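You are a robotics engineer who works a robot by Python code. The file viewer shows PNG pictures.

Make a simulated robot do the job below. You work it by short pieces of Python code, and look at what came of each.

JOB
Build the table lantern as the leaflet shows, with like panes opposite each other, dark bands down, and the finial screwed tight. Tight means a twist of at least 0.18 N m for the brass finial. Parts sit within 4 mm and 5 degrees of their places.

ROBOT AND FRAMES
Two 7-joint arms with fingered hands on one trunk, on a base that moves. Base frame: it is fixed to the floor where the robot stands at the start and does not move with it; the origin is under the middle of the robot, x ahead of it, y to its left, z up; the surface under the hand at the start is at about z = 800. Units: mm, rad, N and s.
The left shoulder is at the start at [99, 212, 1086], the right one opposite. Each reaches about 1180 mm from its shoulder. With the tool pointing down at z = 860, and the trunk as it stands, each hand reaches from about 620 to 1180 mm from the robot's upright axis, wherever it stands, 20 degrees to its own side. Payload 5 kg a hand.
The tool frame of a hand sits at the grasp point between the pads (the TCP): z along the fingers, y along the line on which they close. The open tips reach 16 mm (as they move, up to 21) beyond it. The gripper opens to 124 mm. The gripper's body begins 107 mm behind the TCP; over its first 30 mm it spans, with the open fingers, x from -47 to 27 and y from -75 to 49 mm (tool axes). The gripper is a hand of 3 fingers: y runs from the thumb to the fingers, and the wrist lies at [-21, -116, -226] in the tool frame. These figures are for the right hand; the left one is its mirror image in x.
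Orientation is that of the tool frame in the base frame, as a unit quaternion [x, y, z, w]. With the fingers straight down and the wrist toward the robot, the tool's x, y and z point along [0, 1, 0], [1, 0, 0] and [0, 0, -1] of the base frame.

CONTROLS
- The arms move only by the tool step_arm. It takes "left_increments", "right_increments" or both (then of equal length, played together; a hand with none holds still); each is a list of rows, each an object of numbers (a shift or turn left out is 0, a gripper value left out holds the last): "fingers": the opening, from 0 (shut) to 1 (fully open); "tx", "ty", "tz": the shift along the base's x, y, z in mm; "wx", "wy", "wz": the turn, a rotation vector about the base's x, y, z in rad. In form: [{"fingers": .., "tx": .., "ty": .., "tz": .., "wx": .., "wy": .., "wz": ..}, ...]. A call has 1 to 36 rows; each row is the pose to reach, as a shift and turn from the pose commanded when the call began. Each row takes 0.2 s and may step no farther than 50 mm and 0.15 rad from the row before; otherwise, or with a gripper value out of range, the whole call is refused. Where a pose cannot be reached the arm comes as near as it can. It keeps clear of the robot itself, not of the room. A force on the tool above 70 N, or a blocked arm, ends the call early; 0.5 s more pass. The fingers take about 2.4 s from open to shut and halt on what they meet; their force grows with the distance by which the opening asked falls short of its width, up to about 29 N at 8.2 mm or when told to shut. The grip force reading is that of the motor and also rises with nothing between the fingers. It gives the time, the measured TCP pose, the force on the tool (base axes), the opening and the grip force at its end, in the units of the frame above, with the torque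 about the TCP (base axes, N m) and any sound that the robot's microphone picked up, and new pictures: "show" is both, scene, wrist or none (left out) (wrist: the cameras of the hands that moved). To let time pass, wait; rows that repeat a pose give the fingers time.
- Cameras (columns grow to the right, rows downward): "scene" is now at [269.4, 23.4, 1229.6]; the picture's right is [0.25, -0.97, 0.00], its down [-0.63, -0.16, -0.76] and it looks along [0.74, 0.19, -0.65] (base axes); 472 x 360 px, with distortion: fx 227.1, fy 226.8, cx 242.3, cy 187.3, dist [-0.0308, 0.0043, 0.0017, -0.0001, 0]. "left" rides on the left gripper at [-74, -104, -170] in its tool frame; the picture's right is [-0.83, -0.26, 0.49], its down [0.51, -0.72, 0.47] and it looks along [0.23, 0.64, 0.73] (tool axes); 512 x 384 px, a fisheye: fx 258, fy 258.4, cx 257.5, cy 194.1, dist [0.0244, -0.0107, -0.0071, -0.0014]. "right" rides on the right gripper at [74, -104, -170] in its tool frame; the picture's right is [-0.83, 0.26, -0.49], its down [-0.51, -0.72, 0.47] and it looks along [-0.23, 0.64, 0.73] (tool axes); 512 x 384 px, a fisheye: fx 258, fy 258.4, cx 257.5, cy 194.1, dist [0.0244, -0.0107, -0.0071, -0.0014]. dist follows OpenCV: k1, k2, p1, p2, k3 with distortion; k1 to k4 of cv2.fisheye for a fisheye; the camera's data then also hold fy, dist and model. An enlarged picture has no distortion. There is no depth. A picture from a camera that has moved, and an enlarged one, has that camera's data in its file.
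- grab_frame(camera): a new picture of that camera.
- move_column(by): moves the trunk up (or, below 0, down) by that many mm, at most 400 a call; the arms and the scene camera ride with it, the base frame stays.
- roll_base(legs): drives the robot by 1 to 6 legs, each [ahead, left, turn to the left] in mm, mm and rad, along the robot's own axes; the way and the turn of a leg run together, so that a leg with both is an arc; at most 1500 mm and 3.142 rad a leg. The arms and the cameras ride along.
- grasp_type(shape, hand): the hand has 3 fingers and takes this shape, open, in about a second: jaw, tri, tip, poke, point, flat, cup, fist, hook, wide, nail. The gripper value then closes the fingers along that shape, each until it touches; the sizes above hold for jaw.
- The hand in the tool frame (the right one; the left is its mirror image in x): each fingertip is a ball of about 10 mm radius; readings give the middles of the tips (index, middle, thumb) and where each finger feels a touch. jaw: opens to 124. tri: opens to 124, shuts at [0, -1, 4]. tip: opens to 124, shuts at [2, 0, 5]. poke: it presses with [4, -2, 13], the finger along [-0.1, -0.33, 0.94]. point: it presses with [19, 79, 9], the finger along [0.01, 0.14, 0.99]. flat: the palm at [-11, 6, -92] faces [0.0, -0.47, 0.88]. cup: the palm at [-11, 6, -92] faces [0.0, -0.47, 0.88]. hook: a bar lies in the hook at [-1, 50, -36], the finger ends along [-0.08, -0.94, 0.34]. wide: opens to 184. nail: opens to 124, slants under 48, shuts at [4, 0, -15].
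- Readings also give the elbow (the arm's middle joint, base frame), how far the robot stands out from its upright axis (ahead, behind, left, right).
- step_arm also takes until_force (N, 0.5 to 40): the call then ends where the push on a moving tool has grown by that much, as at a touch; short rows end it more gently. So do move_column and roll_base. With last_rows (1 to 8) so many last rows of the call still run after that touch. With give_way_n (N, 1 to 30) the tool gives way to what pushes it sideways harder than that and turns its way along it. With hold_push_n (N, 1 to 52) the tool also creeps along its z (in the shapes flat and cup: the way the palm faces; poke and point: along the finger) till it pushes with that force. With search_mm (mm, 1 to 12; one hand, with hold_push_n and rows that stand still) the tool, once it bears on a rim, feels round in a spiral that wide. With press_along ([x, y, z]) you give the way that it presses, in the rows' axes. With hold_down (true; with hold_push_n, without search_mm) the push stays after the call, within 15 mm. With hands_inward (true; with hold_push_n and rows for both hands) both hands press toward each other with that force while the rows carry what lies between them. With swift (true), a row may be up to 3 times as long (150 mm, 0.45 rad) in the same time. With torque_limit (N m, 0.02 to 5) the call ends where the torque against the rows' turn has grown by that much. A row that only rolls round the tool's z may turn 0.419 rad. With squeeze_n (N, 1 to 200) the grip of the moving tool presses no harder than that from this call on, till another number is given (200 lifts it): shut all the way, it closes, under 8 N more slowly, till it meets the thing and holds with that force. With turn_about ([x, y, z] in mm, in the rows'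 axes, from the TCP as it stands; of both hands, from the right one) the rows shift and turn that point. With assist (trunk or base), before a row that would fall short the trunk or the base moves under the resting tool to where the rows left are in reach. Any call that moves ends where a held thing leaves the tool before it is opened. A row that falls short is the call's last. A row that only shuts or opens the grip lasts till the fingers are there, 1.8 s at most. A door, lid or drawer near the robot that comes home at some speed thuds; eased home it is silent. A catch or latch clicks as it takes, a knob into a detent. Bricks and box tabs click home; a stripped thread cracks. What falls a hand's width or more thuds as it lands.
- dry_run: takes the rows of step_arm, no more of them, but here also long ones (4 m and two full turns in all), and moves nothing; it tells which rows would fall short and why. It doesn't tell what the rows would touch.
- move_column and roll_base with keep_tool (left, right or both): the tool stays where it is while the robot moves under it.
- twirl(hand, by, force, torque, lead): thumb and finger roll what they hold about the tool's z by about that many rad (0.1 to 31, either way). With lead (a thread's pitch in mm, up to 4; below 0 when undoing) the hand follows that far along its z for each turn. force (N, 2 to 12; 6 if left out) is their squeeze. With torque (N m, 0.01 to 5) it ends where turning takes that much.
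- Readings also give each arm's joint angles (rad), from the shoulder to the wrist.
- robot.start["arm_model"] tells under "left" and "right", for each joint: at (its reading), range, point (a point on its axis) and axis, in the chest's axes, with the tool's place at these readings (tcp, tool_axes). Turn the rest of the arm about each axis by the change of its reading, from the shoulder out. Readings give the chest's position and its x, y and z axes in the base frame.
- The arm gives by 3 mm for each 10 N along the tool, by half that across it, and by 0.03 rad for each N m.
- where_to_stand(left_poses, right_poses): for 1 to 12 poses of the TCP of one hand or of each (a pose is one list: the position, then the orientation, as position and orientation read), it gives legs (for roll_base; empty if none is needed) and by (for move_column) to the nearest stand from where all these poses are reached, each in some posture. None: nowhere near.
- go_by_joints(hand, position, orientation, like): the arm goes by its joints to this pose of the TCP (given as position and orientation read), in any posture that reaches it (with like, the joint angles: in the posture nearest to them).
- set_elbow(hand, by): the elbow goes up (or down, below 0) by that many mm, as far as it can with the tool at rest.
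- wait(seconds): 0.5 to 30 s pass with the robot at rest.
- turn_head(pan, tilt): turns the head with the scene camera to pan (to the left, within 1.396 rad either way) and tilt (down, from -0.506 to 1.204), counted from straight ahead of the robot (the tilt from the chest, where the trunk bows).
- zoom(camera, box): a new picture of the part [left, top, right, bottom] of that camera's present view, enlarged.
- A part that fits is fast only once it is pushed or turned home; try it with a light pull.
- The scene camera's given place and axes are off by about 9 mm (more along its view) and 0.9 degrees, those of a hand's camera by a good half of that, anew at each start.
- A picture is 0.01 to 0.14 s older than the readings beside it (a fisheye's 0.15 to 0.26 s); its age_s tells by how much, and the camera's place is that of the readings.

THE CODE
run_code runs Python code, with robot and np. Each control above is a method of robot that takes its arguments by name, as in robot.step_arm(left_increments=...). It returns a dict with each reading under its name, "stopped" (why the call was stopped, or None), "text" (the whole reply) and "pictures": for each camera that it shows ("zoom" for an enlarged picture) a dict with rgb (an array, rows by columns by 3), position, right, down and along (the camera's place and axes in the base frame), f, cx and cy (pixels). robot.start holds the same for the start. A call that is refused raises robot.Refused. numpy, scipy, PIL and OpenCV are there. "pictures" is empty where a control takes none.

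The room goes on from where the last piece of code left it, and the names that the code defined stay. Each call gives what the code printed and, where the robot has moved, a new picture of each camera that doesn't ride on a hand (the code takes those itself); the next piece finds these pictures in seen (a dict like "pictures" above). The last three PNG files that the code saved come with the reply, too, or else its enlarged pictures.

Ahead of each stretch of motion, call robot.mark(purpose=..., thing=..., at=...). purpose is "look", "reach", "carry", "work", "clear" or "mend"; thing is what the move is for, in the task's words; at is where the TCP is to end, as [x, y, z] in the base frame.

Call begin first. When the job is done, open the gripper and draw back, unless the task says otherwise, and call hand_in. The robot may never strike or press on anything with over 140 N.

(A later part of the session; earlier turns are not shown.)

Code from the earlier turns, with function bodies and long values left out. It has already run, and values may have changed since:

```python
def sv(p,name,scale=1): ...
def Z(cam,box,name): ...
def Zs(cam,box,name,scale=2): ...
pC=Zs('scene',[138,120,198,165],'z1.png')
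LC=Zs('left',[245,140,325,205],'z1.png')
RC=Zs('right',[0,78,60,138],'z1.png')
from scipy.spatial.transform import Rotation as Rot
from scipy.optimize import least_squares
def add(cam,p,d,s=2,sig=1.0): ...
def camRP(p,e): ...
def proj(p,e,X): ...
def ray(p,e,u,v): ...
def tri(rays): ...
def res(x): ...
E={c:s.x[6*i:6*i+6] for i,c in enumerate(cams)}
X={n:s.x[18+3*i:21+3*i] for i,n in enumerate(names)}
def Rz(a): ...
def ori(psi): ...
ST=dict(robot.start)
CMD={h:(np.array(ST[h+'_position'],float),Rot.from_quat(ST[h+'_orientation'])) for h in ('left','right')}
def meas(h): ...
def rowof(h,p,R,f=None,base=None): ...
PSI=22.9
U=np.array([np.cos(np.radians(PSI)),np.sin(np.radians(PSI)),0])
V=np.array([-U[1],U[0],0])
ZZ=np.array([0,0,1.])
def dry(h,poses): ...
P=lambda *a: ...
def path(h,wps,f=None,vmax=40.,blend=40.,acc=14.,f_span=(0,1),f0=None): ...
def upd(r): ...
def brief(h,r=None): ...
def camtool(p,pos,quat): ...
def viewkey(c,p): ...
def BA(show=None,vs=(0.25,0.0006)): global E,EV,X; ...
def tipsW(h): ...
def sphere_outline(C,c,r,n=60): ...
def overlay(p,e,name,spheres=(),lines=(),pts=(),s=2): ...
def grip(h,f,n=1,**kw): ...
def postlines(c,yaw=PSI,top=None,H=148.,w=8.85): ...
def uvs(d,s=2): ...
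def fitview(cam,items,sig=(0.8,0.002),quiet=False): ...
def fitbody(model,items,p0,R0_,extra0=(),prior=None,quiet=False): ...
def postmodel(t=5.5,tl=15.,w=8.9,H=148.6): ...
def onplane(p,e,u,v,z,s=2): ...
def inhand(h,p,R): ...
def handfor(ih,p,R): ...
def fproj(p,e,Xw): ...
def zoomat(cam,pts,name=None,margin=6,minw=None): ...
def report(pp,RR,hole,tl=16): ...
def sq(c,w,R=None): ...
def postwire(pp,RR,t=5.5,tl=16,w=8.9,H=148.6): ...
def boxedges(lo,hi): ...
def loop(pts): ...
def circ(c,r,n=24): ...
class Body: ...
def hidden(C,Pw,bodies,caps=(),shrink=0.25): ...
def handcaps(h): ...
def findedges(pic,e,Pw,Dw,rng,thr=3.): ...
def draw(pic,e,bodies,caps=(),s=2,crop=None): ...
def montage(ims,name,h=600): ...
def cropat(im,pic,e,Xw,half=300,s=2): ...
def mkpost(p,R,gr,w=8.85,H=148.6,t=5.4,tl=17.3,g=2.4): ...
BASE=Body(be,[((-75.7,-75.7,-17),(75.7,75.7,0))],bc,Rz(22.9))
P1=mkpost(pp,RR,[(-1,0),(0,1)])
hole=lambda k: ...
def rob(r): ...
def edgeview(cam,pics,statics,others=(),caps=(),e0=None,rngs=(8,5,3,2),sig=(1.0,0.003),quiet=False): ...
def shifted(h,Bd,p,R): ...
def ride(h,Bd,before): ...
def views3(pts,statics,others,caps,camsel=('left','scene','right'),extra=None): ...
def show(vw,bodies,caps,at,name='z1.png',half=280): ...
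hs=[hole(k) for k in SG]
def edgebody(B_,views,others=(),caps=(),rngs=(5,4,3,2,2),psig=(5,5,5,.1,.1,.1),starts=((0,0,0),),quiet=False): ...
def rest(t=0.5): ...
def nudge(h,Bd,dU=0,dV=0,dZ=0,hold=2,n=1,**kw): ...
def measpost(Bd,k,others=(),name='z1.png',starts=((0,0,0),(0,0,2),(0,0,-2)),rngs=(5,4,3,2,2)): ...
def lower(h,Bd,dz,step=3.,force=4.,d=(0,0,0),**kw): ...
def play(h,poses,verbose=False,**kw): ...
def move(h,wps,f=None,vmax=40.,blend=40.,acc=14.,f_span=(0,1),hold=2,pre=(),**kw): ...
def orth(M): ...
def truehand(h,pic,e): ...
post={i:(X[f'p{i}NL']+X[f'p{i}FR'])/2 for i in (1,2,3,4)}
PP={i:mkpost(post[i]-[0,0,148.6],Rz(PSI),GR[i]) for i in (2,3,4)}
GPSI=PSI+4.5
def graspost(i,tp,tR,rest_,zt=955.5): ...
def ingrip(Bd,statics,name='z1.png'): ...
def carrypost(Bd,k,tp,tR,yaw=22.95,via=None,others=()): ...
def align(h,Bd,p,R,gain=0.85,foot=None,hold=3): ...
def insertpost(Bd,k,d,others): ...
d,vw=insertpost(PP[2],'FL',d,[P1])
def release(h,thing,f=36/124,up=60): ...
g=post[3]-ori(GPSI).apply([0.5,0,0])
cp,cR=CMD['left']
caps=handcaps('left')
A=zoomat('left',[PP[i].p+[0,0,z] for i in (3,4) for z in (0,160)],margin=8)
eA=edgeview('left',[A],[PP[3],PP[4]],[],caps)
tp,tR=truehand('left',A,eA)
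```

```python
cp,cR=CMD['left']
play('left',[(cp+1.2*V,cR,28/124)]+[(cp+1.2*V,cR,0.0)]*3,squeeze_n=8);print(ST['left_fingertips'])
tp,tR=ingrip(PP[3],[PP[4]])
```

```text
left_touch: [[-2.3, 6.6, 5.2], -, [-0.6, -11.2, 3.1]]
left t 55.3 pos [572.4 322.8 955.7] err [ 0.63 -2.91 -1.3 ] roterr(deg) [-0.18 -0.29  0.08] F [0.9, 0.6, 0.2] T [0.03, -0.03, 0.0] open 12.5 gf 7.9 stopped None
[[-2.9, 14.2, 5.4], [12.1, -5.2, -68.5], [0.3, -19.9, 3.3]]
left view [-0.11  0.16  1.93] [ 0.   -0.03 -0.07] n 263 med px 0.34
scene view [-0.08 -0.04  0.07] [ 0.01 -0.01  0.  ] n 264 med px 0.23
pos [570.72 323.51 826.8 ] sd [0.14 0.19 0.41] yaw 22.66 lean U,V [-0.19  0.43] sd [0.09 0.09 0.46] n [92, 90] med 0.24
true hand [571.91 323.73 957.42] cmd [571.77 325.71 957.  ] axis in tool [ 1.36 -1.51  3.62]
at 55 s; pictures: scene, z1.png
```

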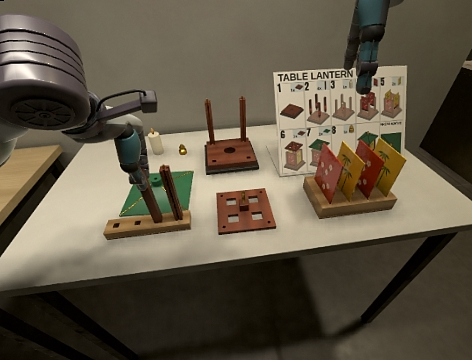

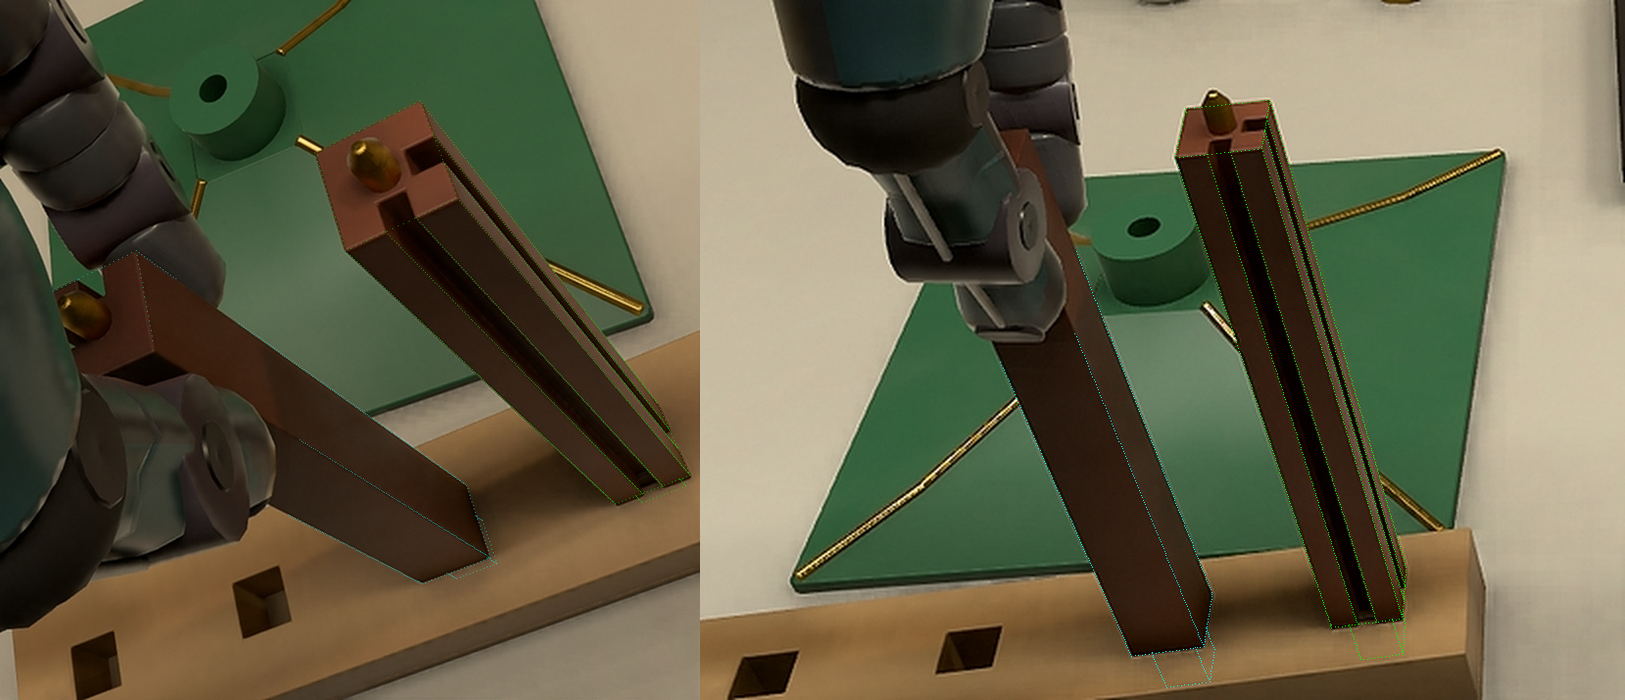

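```python
def leanR(lu,lv): return Rot.from_rotvec(np.radians(lu*V-lv*U))
def carrypost(Bd,k,tp,tR,yaw=22.95,via=None,others=(),bias=(2.6,2.0),lean=(-0.6,-0.6)):
    ih=(tR.inv().apply(Bd.p-tp),tR.inv()*Bd.R)
    hp,hR=handfor(ih,hole(k)+[0,0,17.3+6]+bias[0]*U+bias[1]*V,leanR(*lean)*Rz(yaw))
    cp,cR=CMD['left']
    robot.mark(purpose='carry',thing='post',at=(hp-[0,0,23]).tolist())
    up=[(cp+[0,0,z],cR,None) for z in (3,9,18)]
    save=CMD['left'];CMD['left']=(cp+[0,0,18],cR)
    ps=path('left',[(cp+[0,0,62],cR)]+(via or [])+[(hp+[0,0,32],hR),(hp,hR)],blend=[32]+[70]*len(via or [])+[26],vmax=38,acc=11)
    CMD['left']=save
    play('left',up+ps+[ps[-1]]*3)
    Bd.p=hole(k)+[0,0,17.3+5];Bd.R=Rz(yaw)
    return measpost(Bd,k,others,rngs=(10,7,5,4,3,2,2),starts=((0,0,0),(0,0,-3),(0,0,3),(2,0,0),(-2,0,0),(0,2,0),(0,-2,0)))
cp,cR=CMD['left']
d,vw=carrypost(PP[3],'NR',tp,tR,via=[(cp+85*U+[0,0,66],cR)],others=[P1,PP[2]])
```

```text
left_touch: [[-1.9, 6.0, 5.0], -, [-1.4, -10.8, 4.4]]
left t 59.6 pos [870.8 171.5 991.1] err [-2.31 -0.03  2.85] roterr(deg) [-0.25 -0.01  0.05] F [-0.2, 0.5, -0.1] T [-0.04, 0.02, 0.0] open 12.4 gf 7.9 stopped None
by readings: tenon foot off hole U,V,Z [0. 0. 5.]
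left view [0.18 0.02 0.66] [0.   0.09 0.01] n 110 med px 0.24
scene view [-0.15 -0.16  0.36] [-0.   -0.01  0.01] n 185 med px 0.53
right view [-0.67 -1.11  0.87] [0.14 0.07 0.07] n 170 med px 0.46
pos [865.27 169.9  858.68] sd [0.06 0.07 0.18] yaw 24.43 lean U,V [ 2.27 -0.07] sd [0.07 0.06 0.26] n [109, 89, 146, 84] med 0.46
tenon foot off hole U,V,Z [-5.68  0.97  7.05]
at 60 s; pictures: scene, z1.png
```

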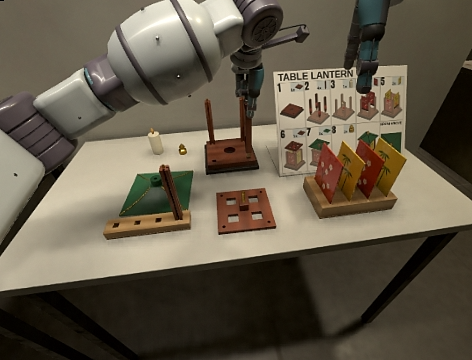

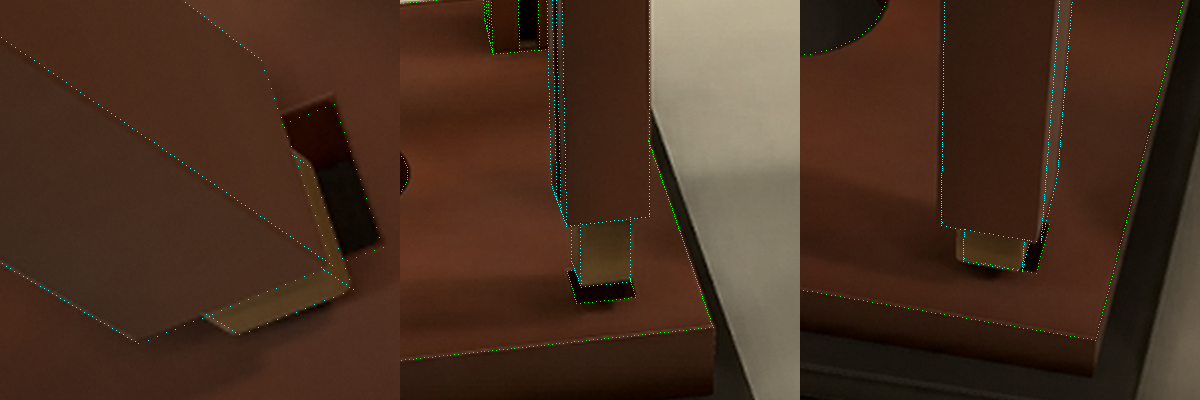

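```python
align('left',PP[3],hole('NR')+[0,0,17.3+2.5],Rz(22.95),gain=0.9)
d,vw=measpost(PP[3],'NR',[P1,PP[2]],rngs=(8,5,4,3,2,2))
```

```text
left_touch: [[-2.2, 6.9, 5.3], -, [-0.6, -11.0, 4.1]]
left t 60.7 pos [871.9 170.5 985. ] err [-0.73 -0.07  1.15] roterr(deg) [-0.58 -0.01 -0.25] F [-0.7, -0.5, 0.8] T [-0.04, 0.01, -0.01] open 12.4 gf 7.7 stopped None
by readings: tenon foot off hole U,V,Z [0.  0.  2.5]
left view [0.03 0.03 1.47] [ 0.06  0.06 -0.03] n 116 med px 0.48
scene view [-0.14 -0.28  0.37] [ 0.   -0.    0.02] n 183 med px 0.49
right view [-0.65 -1.05  0.85] [0.14 0.06 0.09] n 171 med px 0.5
pos [870.31 169.55 853.11] sd [0.07 0.07 0.19] yaw 22.77 lean U,V [0.29 0.34] sd [0.06 0.06 0.26] n [105, 86, 153, 95] med 0.42
tenon foot off hole U,V,Z [-0.58 -1.44  1.46]
at 61 s; pictures: scene, z1.png
```

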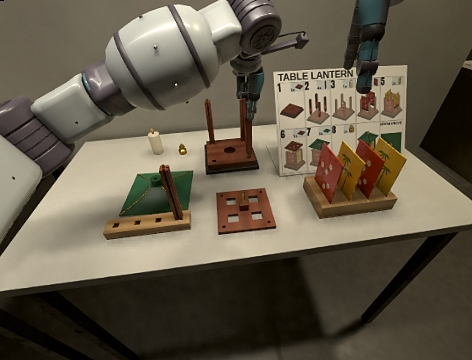

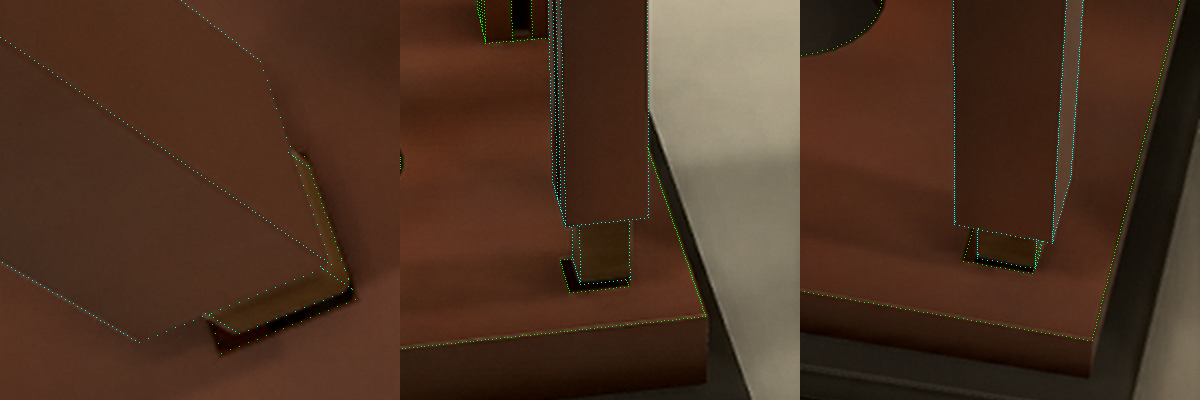

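```python
def lower(h,Bd,dz,step=3.,force=4.,d=(0,0,0),first=(0,0.5),**kw):
    cp,cR=CMD[h];n=int(np.ceil(dz/step));b4=meas(h)
    zs=list(first)+list(np.linspace(first[-1] if first else 0,dz,n+1)[1:])+[dz]
    r=play(h,[(cp+np.array(d)-ZZ*z,cR,None) for z in zs],until_force=force,**kw)
    print('went down',round(b4[0][2]-meas(h)[0][2],1))
    if Bd is not None: ride(h,Bd,b4)
    return r
d,vw=insertpost(PP[3],'NR',d,[P1,PP[2]])
```

```text
left_touch: [[-2.4, 6.8, 3.4], -, [-1.6, -11.1, 4.1]]
left t 63.7 pos [871.4 169.9 965.4] err [-1.2  -2.22 -0.03] roterr(deg) [-0.58 -0.01 -0.25] F [0.4, 0.2, 0.1] T [0.03, -0.03, 0.01] open 14.8 gf 8.0 stopped stopped in row 12 (left hand): the force on the tool changed by as much as was asked; the commanded pose now lies on the row's line, as far along as the tool got
went down 19.6
by readings: tenon foot off hole U,V,Z [  0.     0.   -16.96]
left view [-0.24  0.17 -0.11] [-0.04 -0.04 -0.  ] n 71 med px 0.13
scene view [-0.12 -0.3   0.36] [-0.   -0.    0.01] n 169 med px 0.49
right view [-0.86 -1.09  0.93] [0.13 0.08 0.08] n 150 med px 0.58
pos [869.77 171.2  835.76] sd [0.08 0.09 0.23] yaw 21.12 lean U,V [-0.01 -0.11] sd [0.07 0.07 0.25] n [81, 68, 137, 71] med 0.29
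tenon foot off hole U,V,Z [ -0.35   0.43 -15.89]
at 64 s; pictures: scene, z1.png
```

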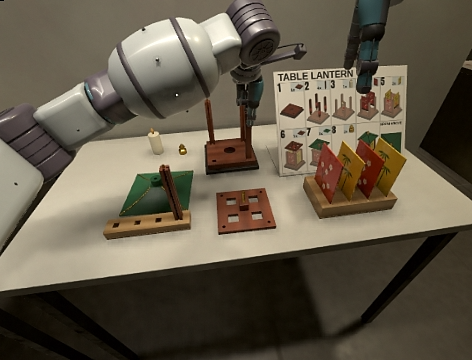

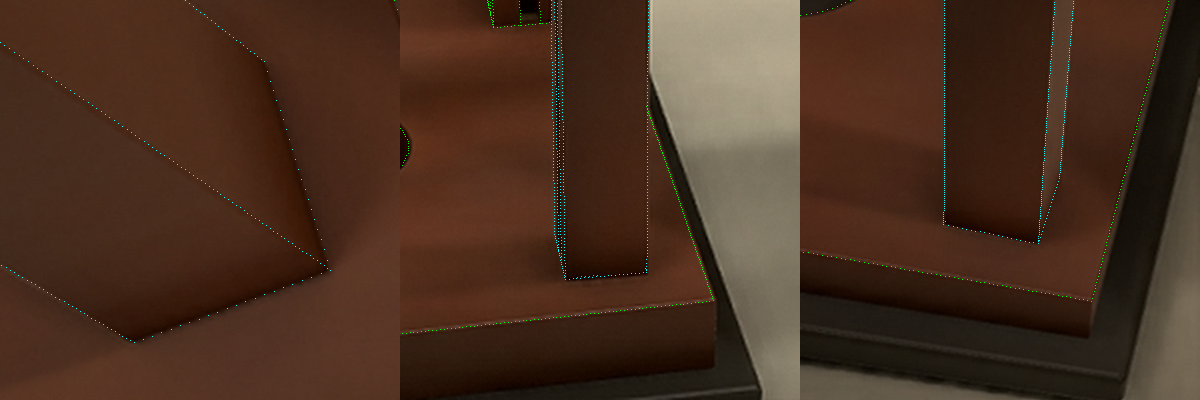

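```python
g=post[4]-ori(GPSI-90).apply([0.5,0,0]);g[2]=957
cp,cR=CMD['left']
wps=[(cp+[0,0,75],cR),(g+[0,0,80],ori(GPSI-90)),(g,ori(GPSI-90))]
ps=path('left',wps,blend=[32,35],acc=11)
txt=dry('left',[(p,R) for p,R,f in ps]);print(txt)
assert 'every row' in txt
release('left','post')
robot.mark(purpose='reach',thing='post',at=g.tolist())
r=move('left',wps,blend=[32,35],f=40/124,acc=11,hold=2)
caps=handcaps('left')
A=zoomat('left',[PP[4].p+[0,0,z] for z in (0,160)],margin=25)
eA=edgeview('left',[A],[PP[4]],[],caps,rngs=(14,8,5,3,2))
tp,tR=truehand('left',A,eA);print('true hand',tp,'cmd',CMD['left'][0],'axis in tool',tR.inv().apply(post[4]-tp))
draw(A,eA,[PP[4]],caps,s=1).save('z1.png')
```

```text
every row is in reach
left fingertips at the last pose, as now bent (base frame): [[594.0, 263.0, 952.0], [600.0, 285.0, 1028.0], [582.0, 294.0, 954.0]]
left t 65.9 pos [871.4 169.9 965.2] err [-1.2  -2.22 -0.23] roterr(deg) [-0.52  0.09 -0.25] F [0.3, -0.5, 0.0] T [-0.03, -0.01, -0.02] open 34.9 gf 0.0 stopped None
left t 70.2 pos [589.8 275.9 955.7] err [-0.84 -2.72 -1.3 ] roterr(deg) [0.   0.47 0.26] F [-0.1, -0.1, 0.5] T [-0.02, -0.03, 0.0] open 38.0 gf 0.0 stopped None
left view [-0.99  1.3  -0.14] [ 0.05 -0.01 -0.08] n 178 med px 0.24
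true hand [591.1  276.78 957.98] cmd [590.64 278.62 957.  ] axis in tool [  0.84  -1.91 -17.06]
at 70 s; pictures: scene, z1.png
```

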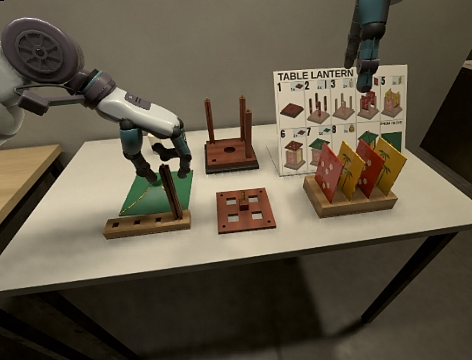

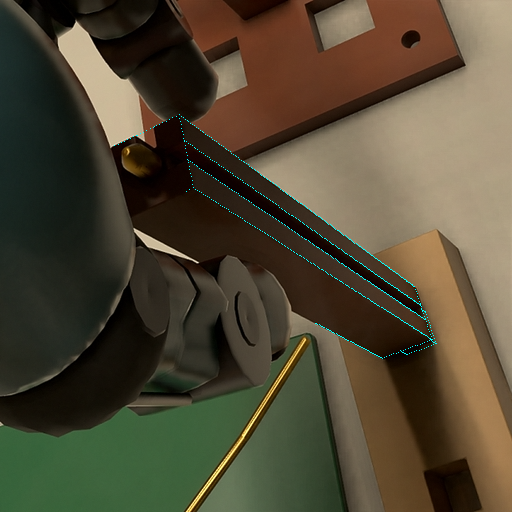

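```python
grip('left',0.0,3,squeeze_n=8);print(ST['left_fingertips'])
caps=handcaps('left')
A=zoomat('left',[PP[4].p+[0,0,z] for z in (0,160)],margin=25)
B=zoomat('scene',[PP[4].p+[0,0,z] for z in (0,160)],margin=8)
eB=E['scene']+P(-0.1,-0.04,0.1,0,0,0)
edgebody(PP[4],[(A,eA),(B,eB)],[],caps,rngs=(8,5,3,2,2))
tp,tR=truehand('left',A,eA)
print('true hand',tp,'axis in tool',tR.inv().apply(PP[4].p+PP[4].R.apply([0,0,127])-tp))
montage([draw(A,eA,[PP[4]],caps),draw(B,eB,[PP[4]],caps)],'z1.png',500)
```

```text
left_touch: [[-3.0, 5.6, 5.0], -, [0.0, -11.5, 2.5]]
left t 72.5 pos [589.8 275.8 955.6] err [-0.84 -2.82 -1.4 ] roterr(deg) [0.   0.47 0.26] F [0.1, 0.8, -1.0] T [-0.02, -0.04, 0.0] open 14.1 gf 8.0 stopped None
[[-2.4, 12.5, 5.0], [12.4, -4.3, -68.9], [0.1, -20.2, 2.4]]
pos [590.87 278.19 826.88] sd [0.1  0.07 0.16] yaw 21.3 lean U,V [0.2  0.22] sd [0.04 0.06 0.32] n [161, 228] med 0.23
true hand [591.21 276.68 957.88] axis in tool [ 0.89 -1.93  4.01]
at 73 s; pictures: scene, z1.png
```

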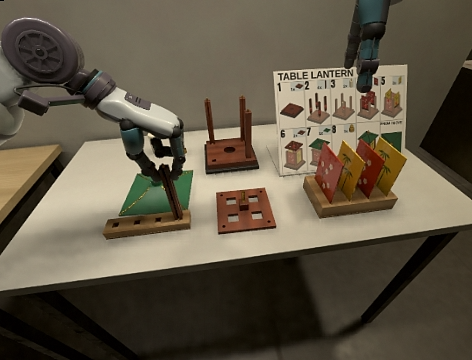

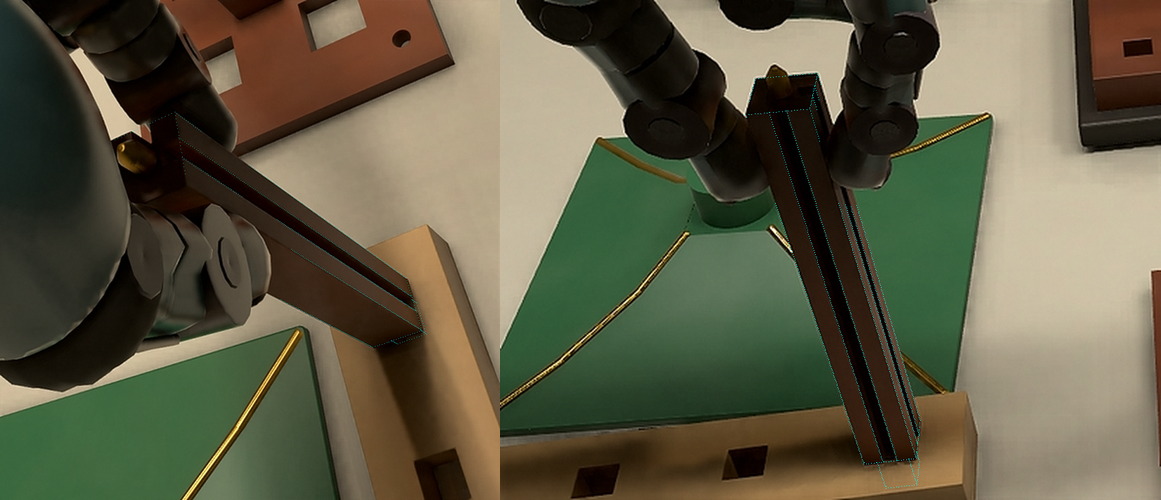

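```python
d,vw=carrypost(PP[4],'NL',tp,tR,yaw=112.95,others=[P1,PP[2],PP[3]],bias=(5,1.0),lean=(-1.5,-0.4))
```

```text
left_touch: [[-3.7, 5.7, 5.2], -, [-1.0, -12.3, 3.0]]
left t 77.3 pos [831.6 271.5 988.2] err [ 0.77 -1.83 -0.44] roterr(deg) [-0.45  0.15  0.06] F [0.0, 0.6, -0.7] T [-0.03, 0.01, 0.04] open 14.0 gf 7.9 stopped None
by readings: tenon foot off hole U,V,Z [0. 0. 5.]
left view [0.69 0.7  1.82] [-0.12  0.09 -0.05] n 166 med px 0.45
scene view [-0.11 -0.26  0.36] [-0.01  0.    0.01] n 165 med px 0.48
right view [-0.6  -1.31  1.  ] [0.12 0.05 0.09] n 146 med px 0.5
pos [825.88 267.28 859.22] sd [0.1  0.11 0.45] yaw 113.16 lean U,V [-1.04  0.47] sd [0.11 0.09 0.32] n [76, 52, 157, 89] med 0.34
tenon foot off hole U,V,Z [-2.98 -4.36  7.58]
at 77 s; pictures: scene, z1.png
```

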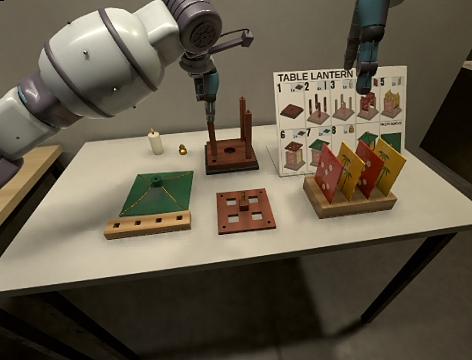

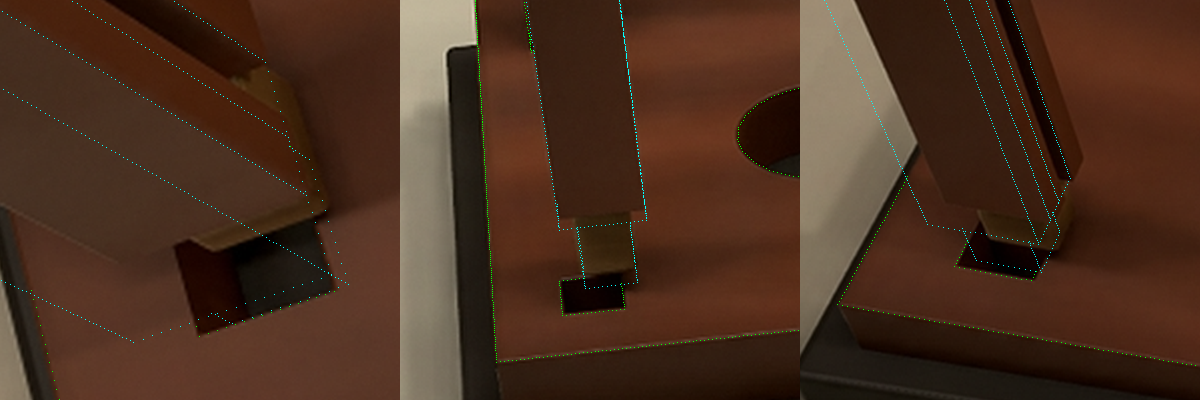

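```python
PP[4].p=hole('NL')+[0,0,17.3+6]+5*U-4*V;PP[4].R=leanR(-1.5,0.4)*Rz(113)
d,vw=measpost(PP[4],'NL',[P1,PP[2],PP[3]],rngs=(10,7,5,4,3,2,2),starts=((0,0,0),(0,0,-3),(0,0,3),(2,0,0),(-2,0,0)))
```

```text
by readings: tenon foot off hole U,V,Z [ 5.45 -4.12  6.01]
left view [0.73 0.71 1.83] [-0.12  0.08 -0.05] n 170 med px 0.4
scene view [-0.12 -0.26  0.37] [-0.01  0.    0.01] n 170 med px 0.49
right view [-0.62 -1.34  0.99] [0.11 0.05 0.09] n 154 med px 0.6
pos [831.99 269.91 857.58] sd [0.06 0.08 0.2 ] yaw 113.58 lean U,V [-0.98  0.5 ] sd [0.07 0.06 0.25] n [141, 119, 166, 169] med 0.49
tenon foot off hole U,V,Z [ 3.65 -4.32  5.93]
at 77 s; pictures: z1.png
```

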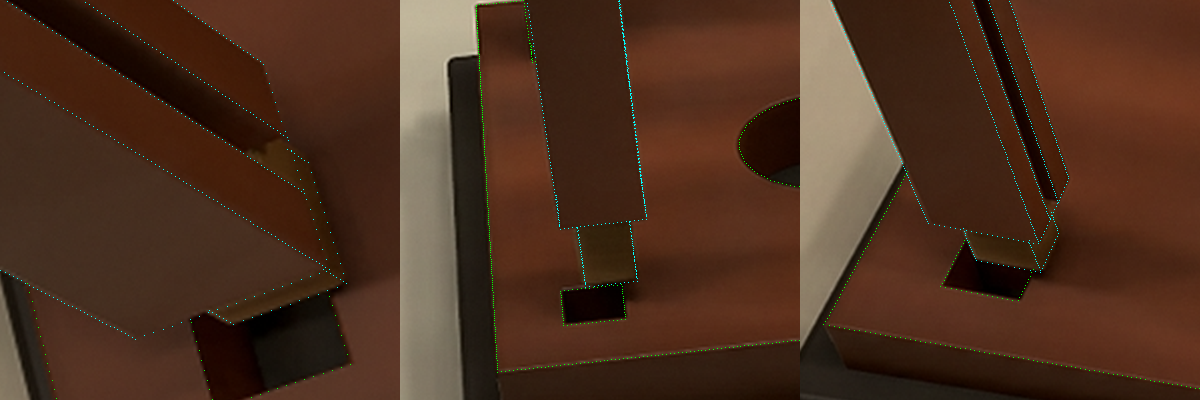

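```python
align('left',PP[4],hole('NL')+[0,0,17.3+3],Rz(112.95),gain=1.0)
d,vw=measpost(PP[4],'NL',[P1,PP[2],PP[3]],rngs=(10,7,5,4,3,2,2),starts=((0,0,0),(0,0,-2),(0,0,2),(2,0,0),(-2,0,0)))
```

```text
left_touch: [[-2.9, 6.3, 5.8], -, [-0.8, -12.2, 2.9]]
left t 78.4 pos [829.8 271.8 985. ] err [ 1.16 -3.88 -0.7 ] roterr(deg) [-0.69 -0.32  0.35] F [-1.0, 0.9, 0.1] T [-0.01, -0.01, 0.02] open 14.0 gf 8.4 stopped None
by readings: tenon foot off hole U,V,Z [0. 0. 3.]
left view [-0.31  0.36  0.98] [-0.05  0.01  0.06] n 170 med px 0.4
scene view [-0.08 -0.26  0.37] [-0.01  0.    0.01] n 166 med px 0.47
right view [-0.62 -1.31  1.04] [0.11 0.06 0.08] n 150 med px 0.63
pos [828.25 271.44 855.28] sd [0.06 0.08 0.22] yaw 113.4 lean U,V [-0.24  0.41] sd [0.08 0.06 0.25] n [140, 117, 162, 163] med 0.27
tenon foot off hole U,V,Z [ 0.57 -1.44  3.63]
at 78 s; pictures: scene, z1.png
```

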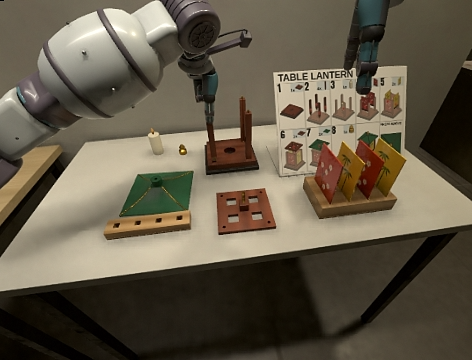

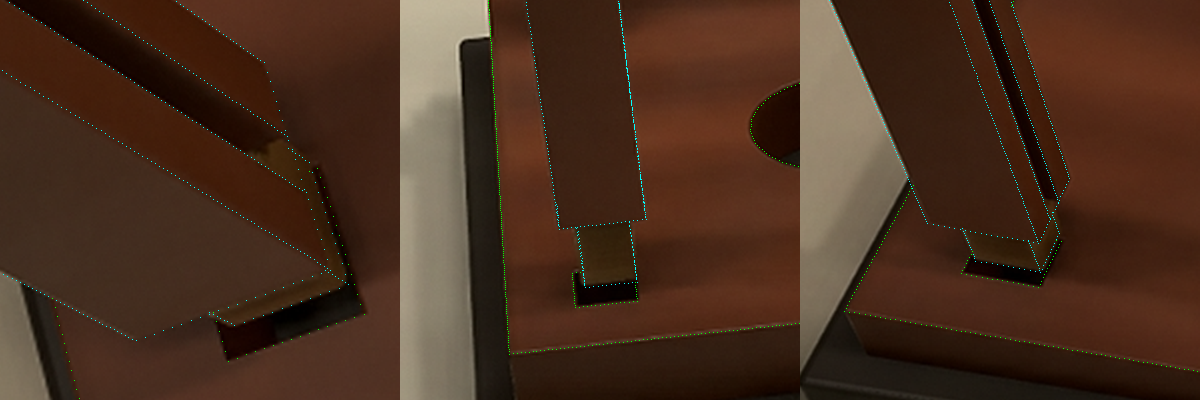

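```python
d,vw=insertpost(PP[4],'NL',d,[P1,PP[2],PP[3]])
```

```text
left_touch: [[-2.5, 5.9, 4.6], -, [-2.2, -12.0, 3.4]]
left t 81.4 pos [828.3 273.9 965.7] err [ 0.75 -2.88  0.04] roterr(deg) [-0.69 -0.32  0.35] F [0.7, 0.0, 0.4] T [0.02, -0.03, 0.0] open 13.0 gf 7.7 stopped stopped in row 12 (left hand): the force on the tool changed by as much as was asked; the commanded pose now lies on the row's line, as far along as the tool got
went down 19.3
by readings: tenon foot off hole U,V,Z [  0.     0.   -16.41]
left view [ 0.69 -0.55  3.  ] [0.04 0.12 0.12] n 138 med px 0.34
scene view [-0.04 -0.29  0.36] [-0.    0.    0.01] n 146 med px 0.42
right view [-0.55 -1.27  1.12] [0.13 0.04 0.09] n 134 med px 0.42
pos [826.89 272.24 835.47] sd [0.07 0.1  0.25] yaw 114.76 lean U,V [-0.39  0.44] sd [0.1  0.07 0.24] n [127, 91, 107, 138] med 0.33
tenon foot off hole U,V,Z [ -0.32  -0.18 -16.18]
at 82 s; pictures: scene, z1.png
```

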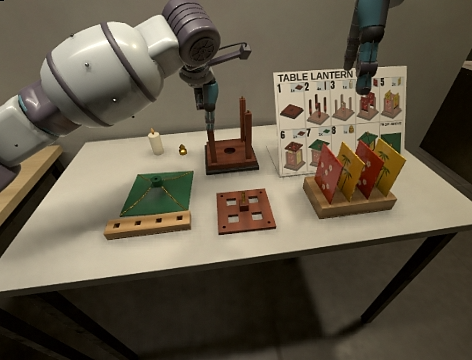

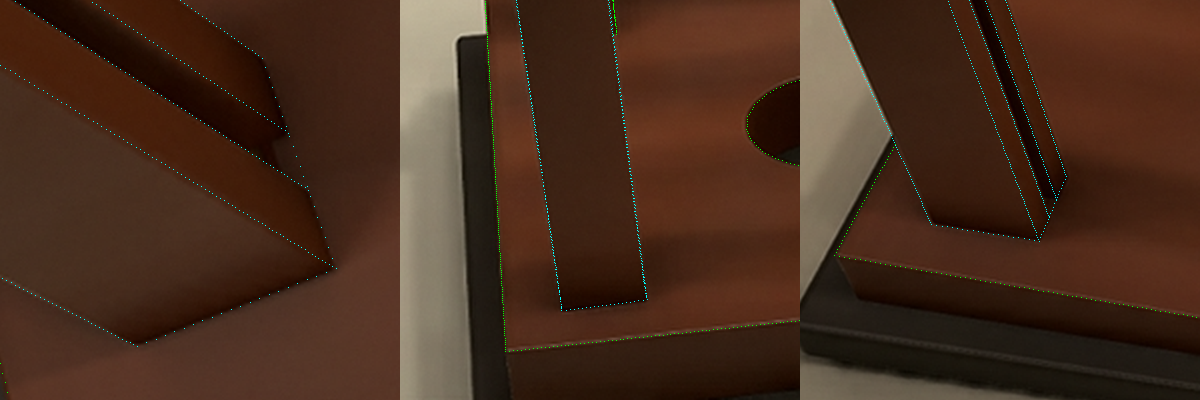

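```python
print(X['ctop'],X['flame'],X['fin'],X['roofh'])
cand=(X['ctop']+X['flame'])/2;cand[2]=X['ctop'][2]
g=cand-ori(PSI).apply([0.3,-0.5,0]);g[2]=cand[2]-9+4.5
cp,cR=CMD['left']
wps=[(cp+[0,0,72],cR),(P(g[0],g[1],1010),ori(PSI)),(g,ori(PSI))]
release('left','post')
robot.mark(purpose='reach',thing='candle',at=g.tolist())
r=move('left',wps,blend=[30,60],f=60/124,acc=11,hold=3,f_span=(0.25,0.8))
A=zoomat('left',[cand+[0,0,30],cand-[0,0,72],X['fin']],'z1.png',margin=25)
B=zoomat('scene',[cand+[0,0,50],cand-[0,0,72],X['fin']],'z2.png',margin=8)
```

```text
[882.73 512.   873.82] [882.4  511.39 898.68] [897.23 420.52 837.35] [688.95 394.37 850.82]
left t 83.7 pos [828.4 273.9 965.4] err [ 0.85 -2.88 -0.26] roterr(deg) [-0.69 -0.32  0.35] F [-0.6, 0.3, -0.1] T [-0.01, 0.02, -0.01] open 34.0 gf 0.0 stopped None
left t 87.4 pos [883.2 508.1 867.3] err [ 0.06 -3.51 -2.02] roterr(deg) [-0.32 -0.06  0.1 ] F [0.3, -0.2, -0.2] T [-0.01, -0.03, 0.02] open 57.7 gf 0.0 stopped None
at 87 s; pictures: scene, z1.png, z2.png
```

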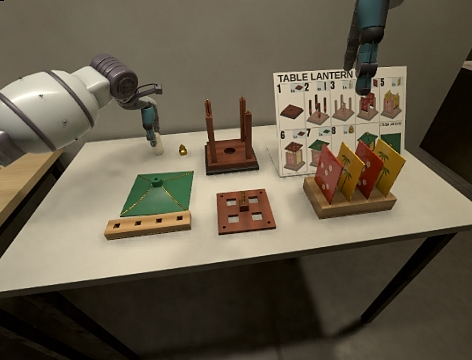

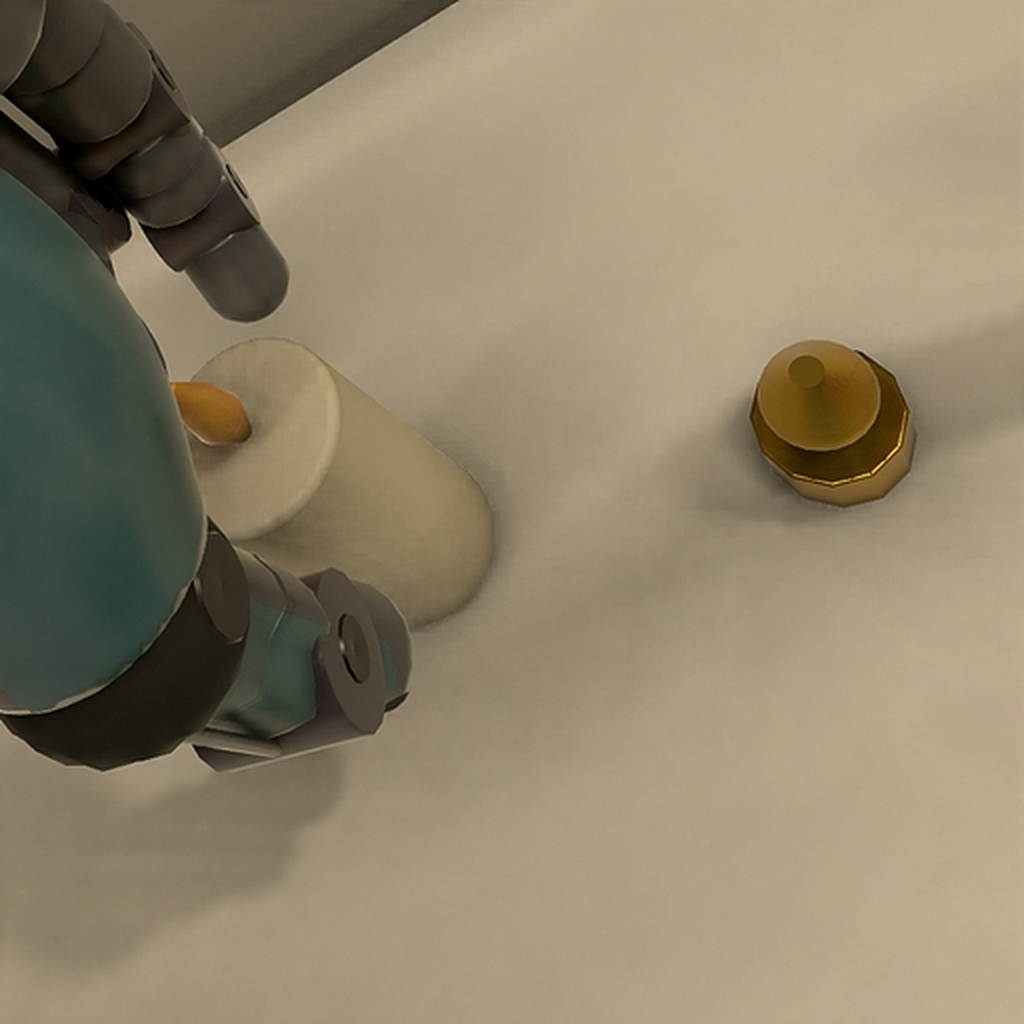

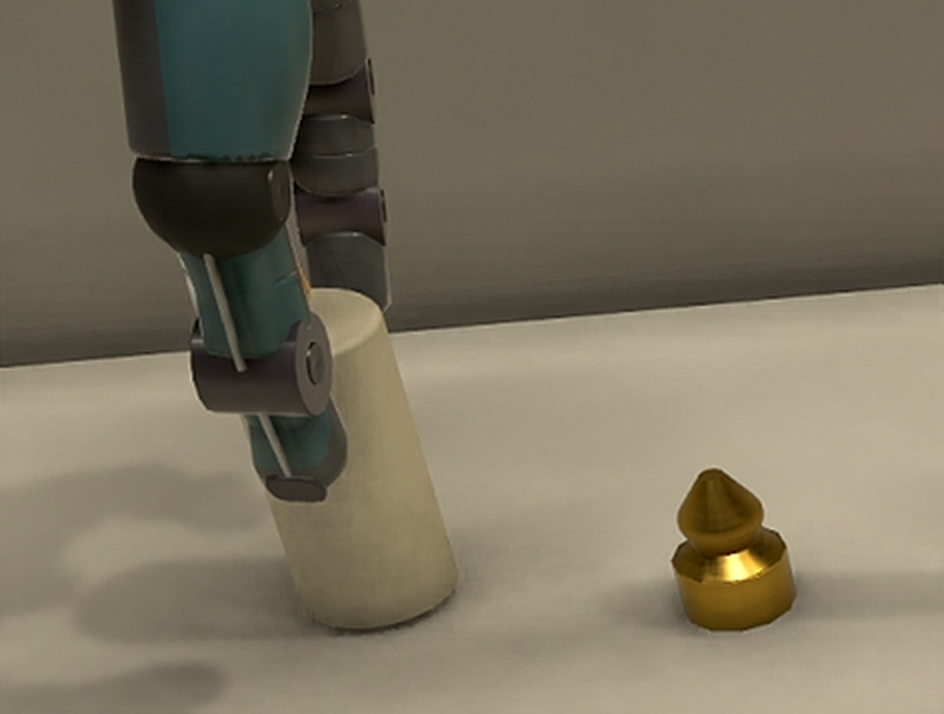

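```python
def fitcircle(pic,e,uvl,z):
    q=np.array([onplane(pic,e,u,v,z) for u,v in uvl])
    s=least_squares(lambda x:np.hypot(q[:,0]-x[0],q[:,1]-x[1])-x[2],[q[:,0].mean(),q[:,1].mean(),15]);return P(s.x[0],s.x[1],z),s.x[2]
eA=fitview('left',[(A,dict(fin=(806,372),ctop=(243,432)))])
c,rad=fitcircle(A,eA,[(268,338),(310,350),(338,400),(330,475),(292,522),(245,541),(200,372),(230,347)],873.3)
tp,tR=truehand('left',A,eA)
print(c,rad,'true',tp,'cmd',CMD['left'][0],'in tool',tR.inv().apply(c-tp),ST['left_fingertips'])
```

```text
left view corr [ 0.61 -0.11  1.79] [0.03 0.02 0.02] res px 0.5769901229323864
[881.89 511.38 873.3 ] 19.2386255157138 true [884.69 509.03 867.61] cmd [883.14 511.61 869.32] in tool [ 3.22 -1.68 -5.7 ] [[0.0, 39.4, 4.9], [12.1, -4.6, -56.8], [1.3, -41.7, 4.4]]
at 87 s; pictures: none, as the robot has not moved
```

```python
cp,cR=CMD['left'];g=cp+2.3*V-0.6*U
play('left',[(g,cR,50/124)]+[(g,cR,0.0)]*3,squeeze_n=8);print(ST['left_fingertips'])
A=zoomat('left',[cand+[0,0,30],cand-[0,0,72],X['fin']],'z1.png',margin=25)
def silw(pic,e,a,b,c):
    out=[]
    for u,v in (a,b):
        C,d=ray(pic,e,(u+.5)/2-.5,(v+.5)/2-.5);n=np.cross(d,ZZ);n/=np.linalg.norm(n);out.append((c-C)@n)
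    return out
print(silw(pC,E['scene'],(200,380),(378,380),cand),silw(RC,E['right'],(265,485),(470,490),cand),silw(LC,E['left'],(235,668),(385,560),cand))
```

```text
left_touch: [[-1.5, 17.9, 5.5], -, [-1.1, -19.5, 2.9]]
left t 89.8 pos [883.1 511.  867.9] err [ 1.41 -2.5  -1.42] roterr(deg) [-0.32 -0.06  0.1 ] F [0.0, -0.1, 0.3] T [-0.03, 0.0, 0.01] open 35.7 gf 8.6 stopped None
[[-1.7, 25.0, 4.9], [13.6, -4.3, -67.7], [0.2, -27.6, 2.7]]
[np.float64(18.601451208430642), np.float64(-18.582791013563504)] [np.float64(18.664047918483455), np.float64(-18.65461638592193)] [np.float64(18.17013122996192), np.float64(-18.733705378693767)]
at 90 s; pictures: scene, z1.png
```

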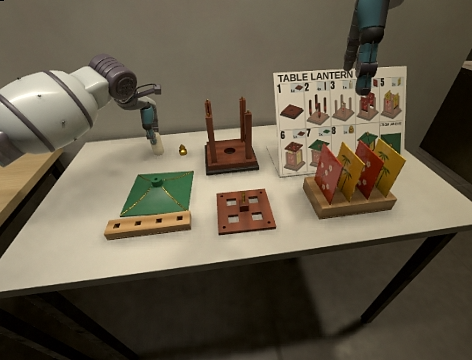

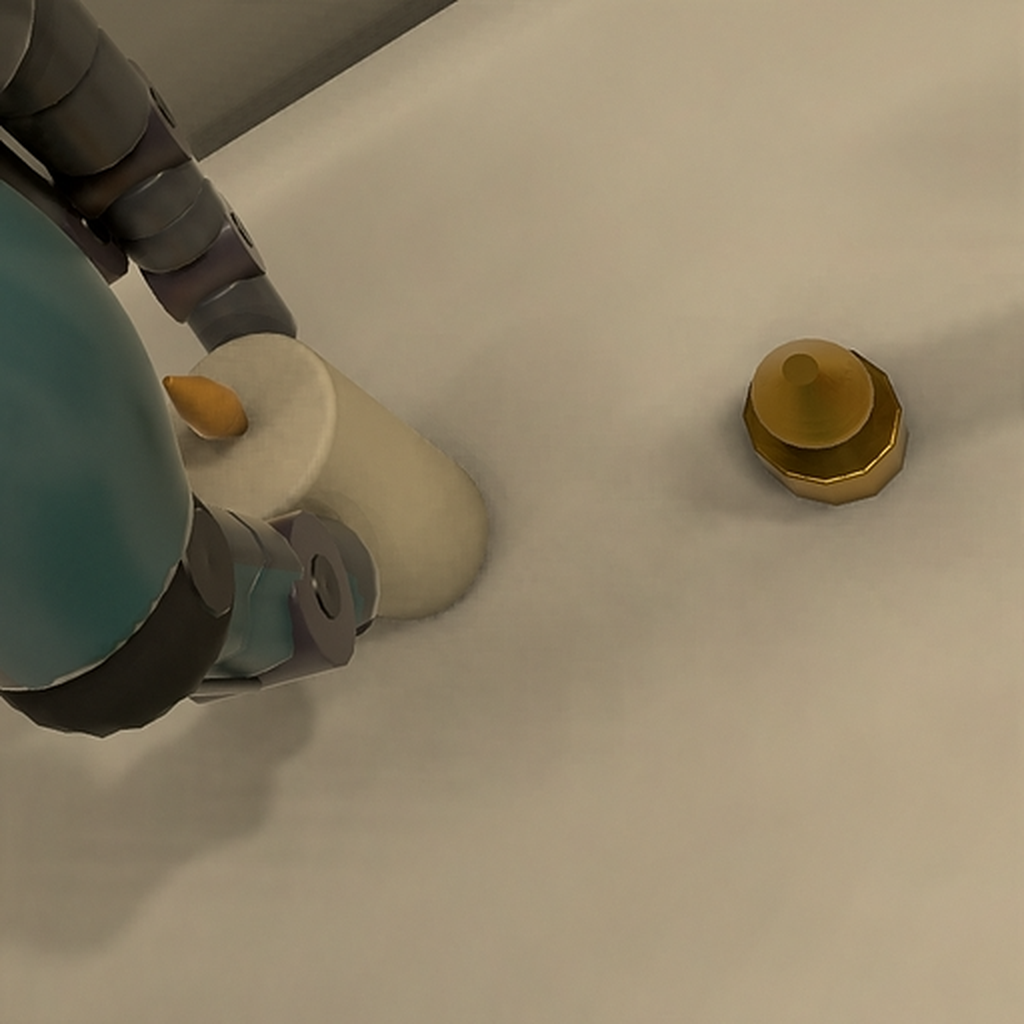

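```python
eA=fitview('left',[(A,dict(fin=(799,369)))])
c,rad=fitcircle(A,eA,[(265,334),(305,346),(335,395),(328,468),(290,515),(200,366),(228,343)],873.3)
tp,tR=truehand('left',A,eA);ih=tR.inv().apply(c-[0,0,71.3]-tp);print(c,rad,ih)
cp,cR=CMD['left']
hp=BASE.p+[0,0,7]-cR.apply(ih)+1.0*V
robot.mark(purpose='carry',thing='candle',at=(hp-[0,0,24]).tolist())
wps=[(P(cp[0],cp[1]-10,1072),cR),(P(hp[0],hp[1],1072),cR),(hp,cR)]
ps=path('left',wps,blend=[110,55],vmax=34,acc=9)
print(np.array([p for p,R,f in ps])[::2])
play('left',ps+[ps[-1]]*3)
cb=BASE.p+[0,0,7]
A=zoomat('left',[cb+[0,0,100]]+hs,'z1.png',margin=10)
B=zoomat('scene',[cb+[0,0,190]]+hs,'z2.png',margin=8)
C_=zoomat('right',[cb+[0,0,190]]+hs,'z3.png',margin=8)
```

```text
left view corr [ 0.06  0.16 -0.05] [-0.01  0.01  0.  ] res px 0.0217996808627845
[881.99 511.54 873.3 ] 19.366608415022615 [ 1.   -0.39 65.59]
[[ 881.69  513.07  877.98]
 [ 881.69  510.94  921.27]
 [ 881.81  506.05  986.54]
 [ 883.59  477.63 1044.31]
 [ 887.61  418.83 1070.25]
 [ 892.16  353.57 1072.  ]
 [ 896.72  288.25 1071.43]
 [ 899.78  244.36 1030.66]
 [ 899.86  243.35  967.62]
 [ 899.86  243.35  925.14]
 [ 899.86  243.35  906.94]]
left_touch: [[-0.6, 17.7, 4.8], -, [-1.3, -19.7, 1.7]]
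left t 94.8 pos [899.5 241.8 906.1] err [-0.36 -1.55 -0.84] roterr(deg) [-0.32 -0.06  0.1 ] F [-0.7, -0.3, -1.2] T [0.02, 0.0, 0.0] open 35.7 gf 8.3 stopped None
at 95 s; pictures: scene, z1.png, z2.png, z3.png
```

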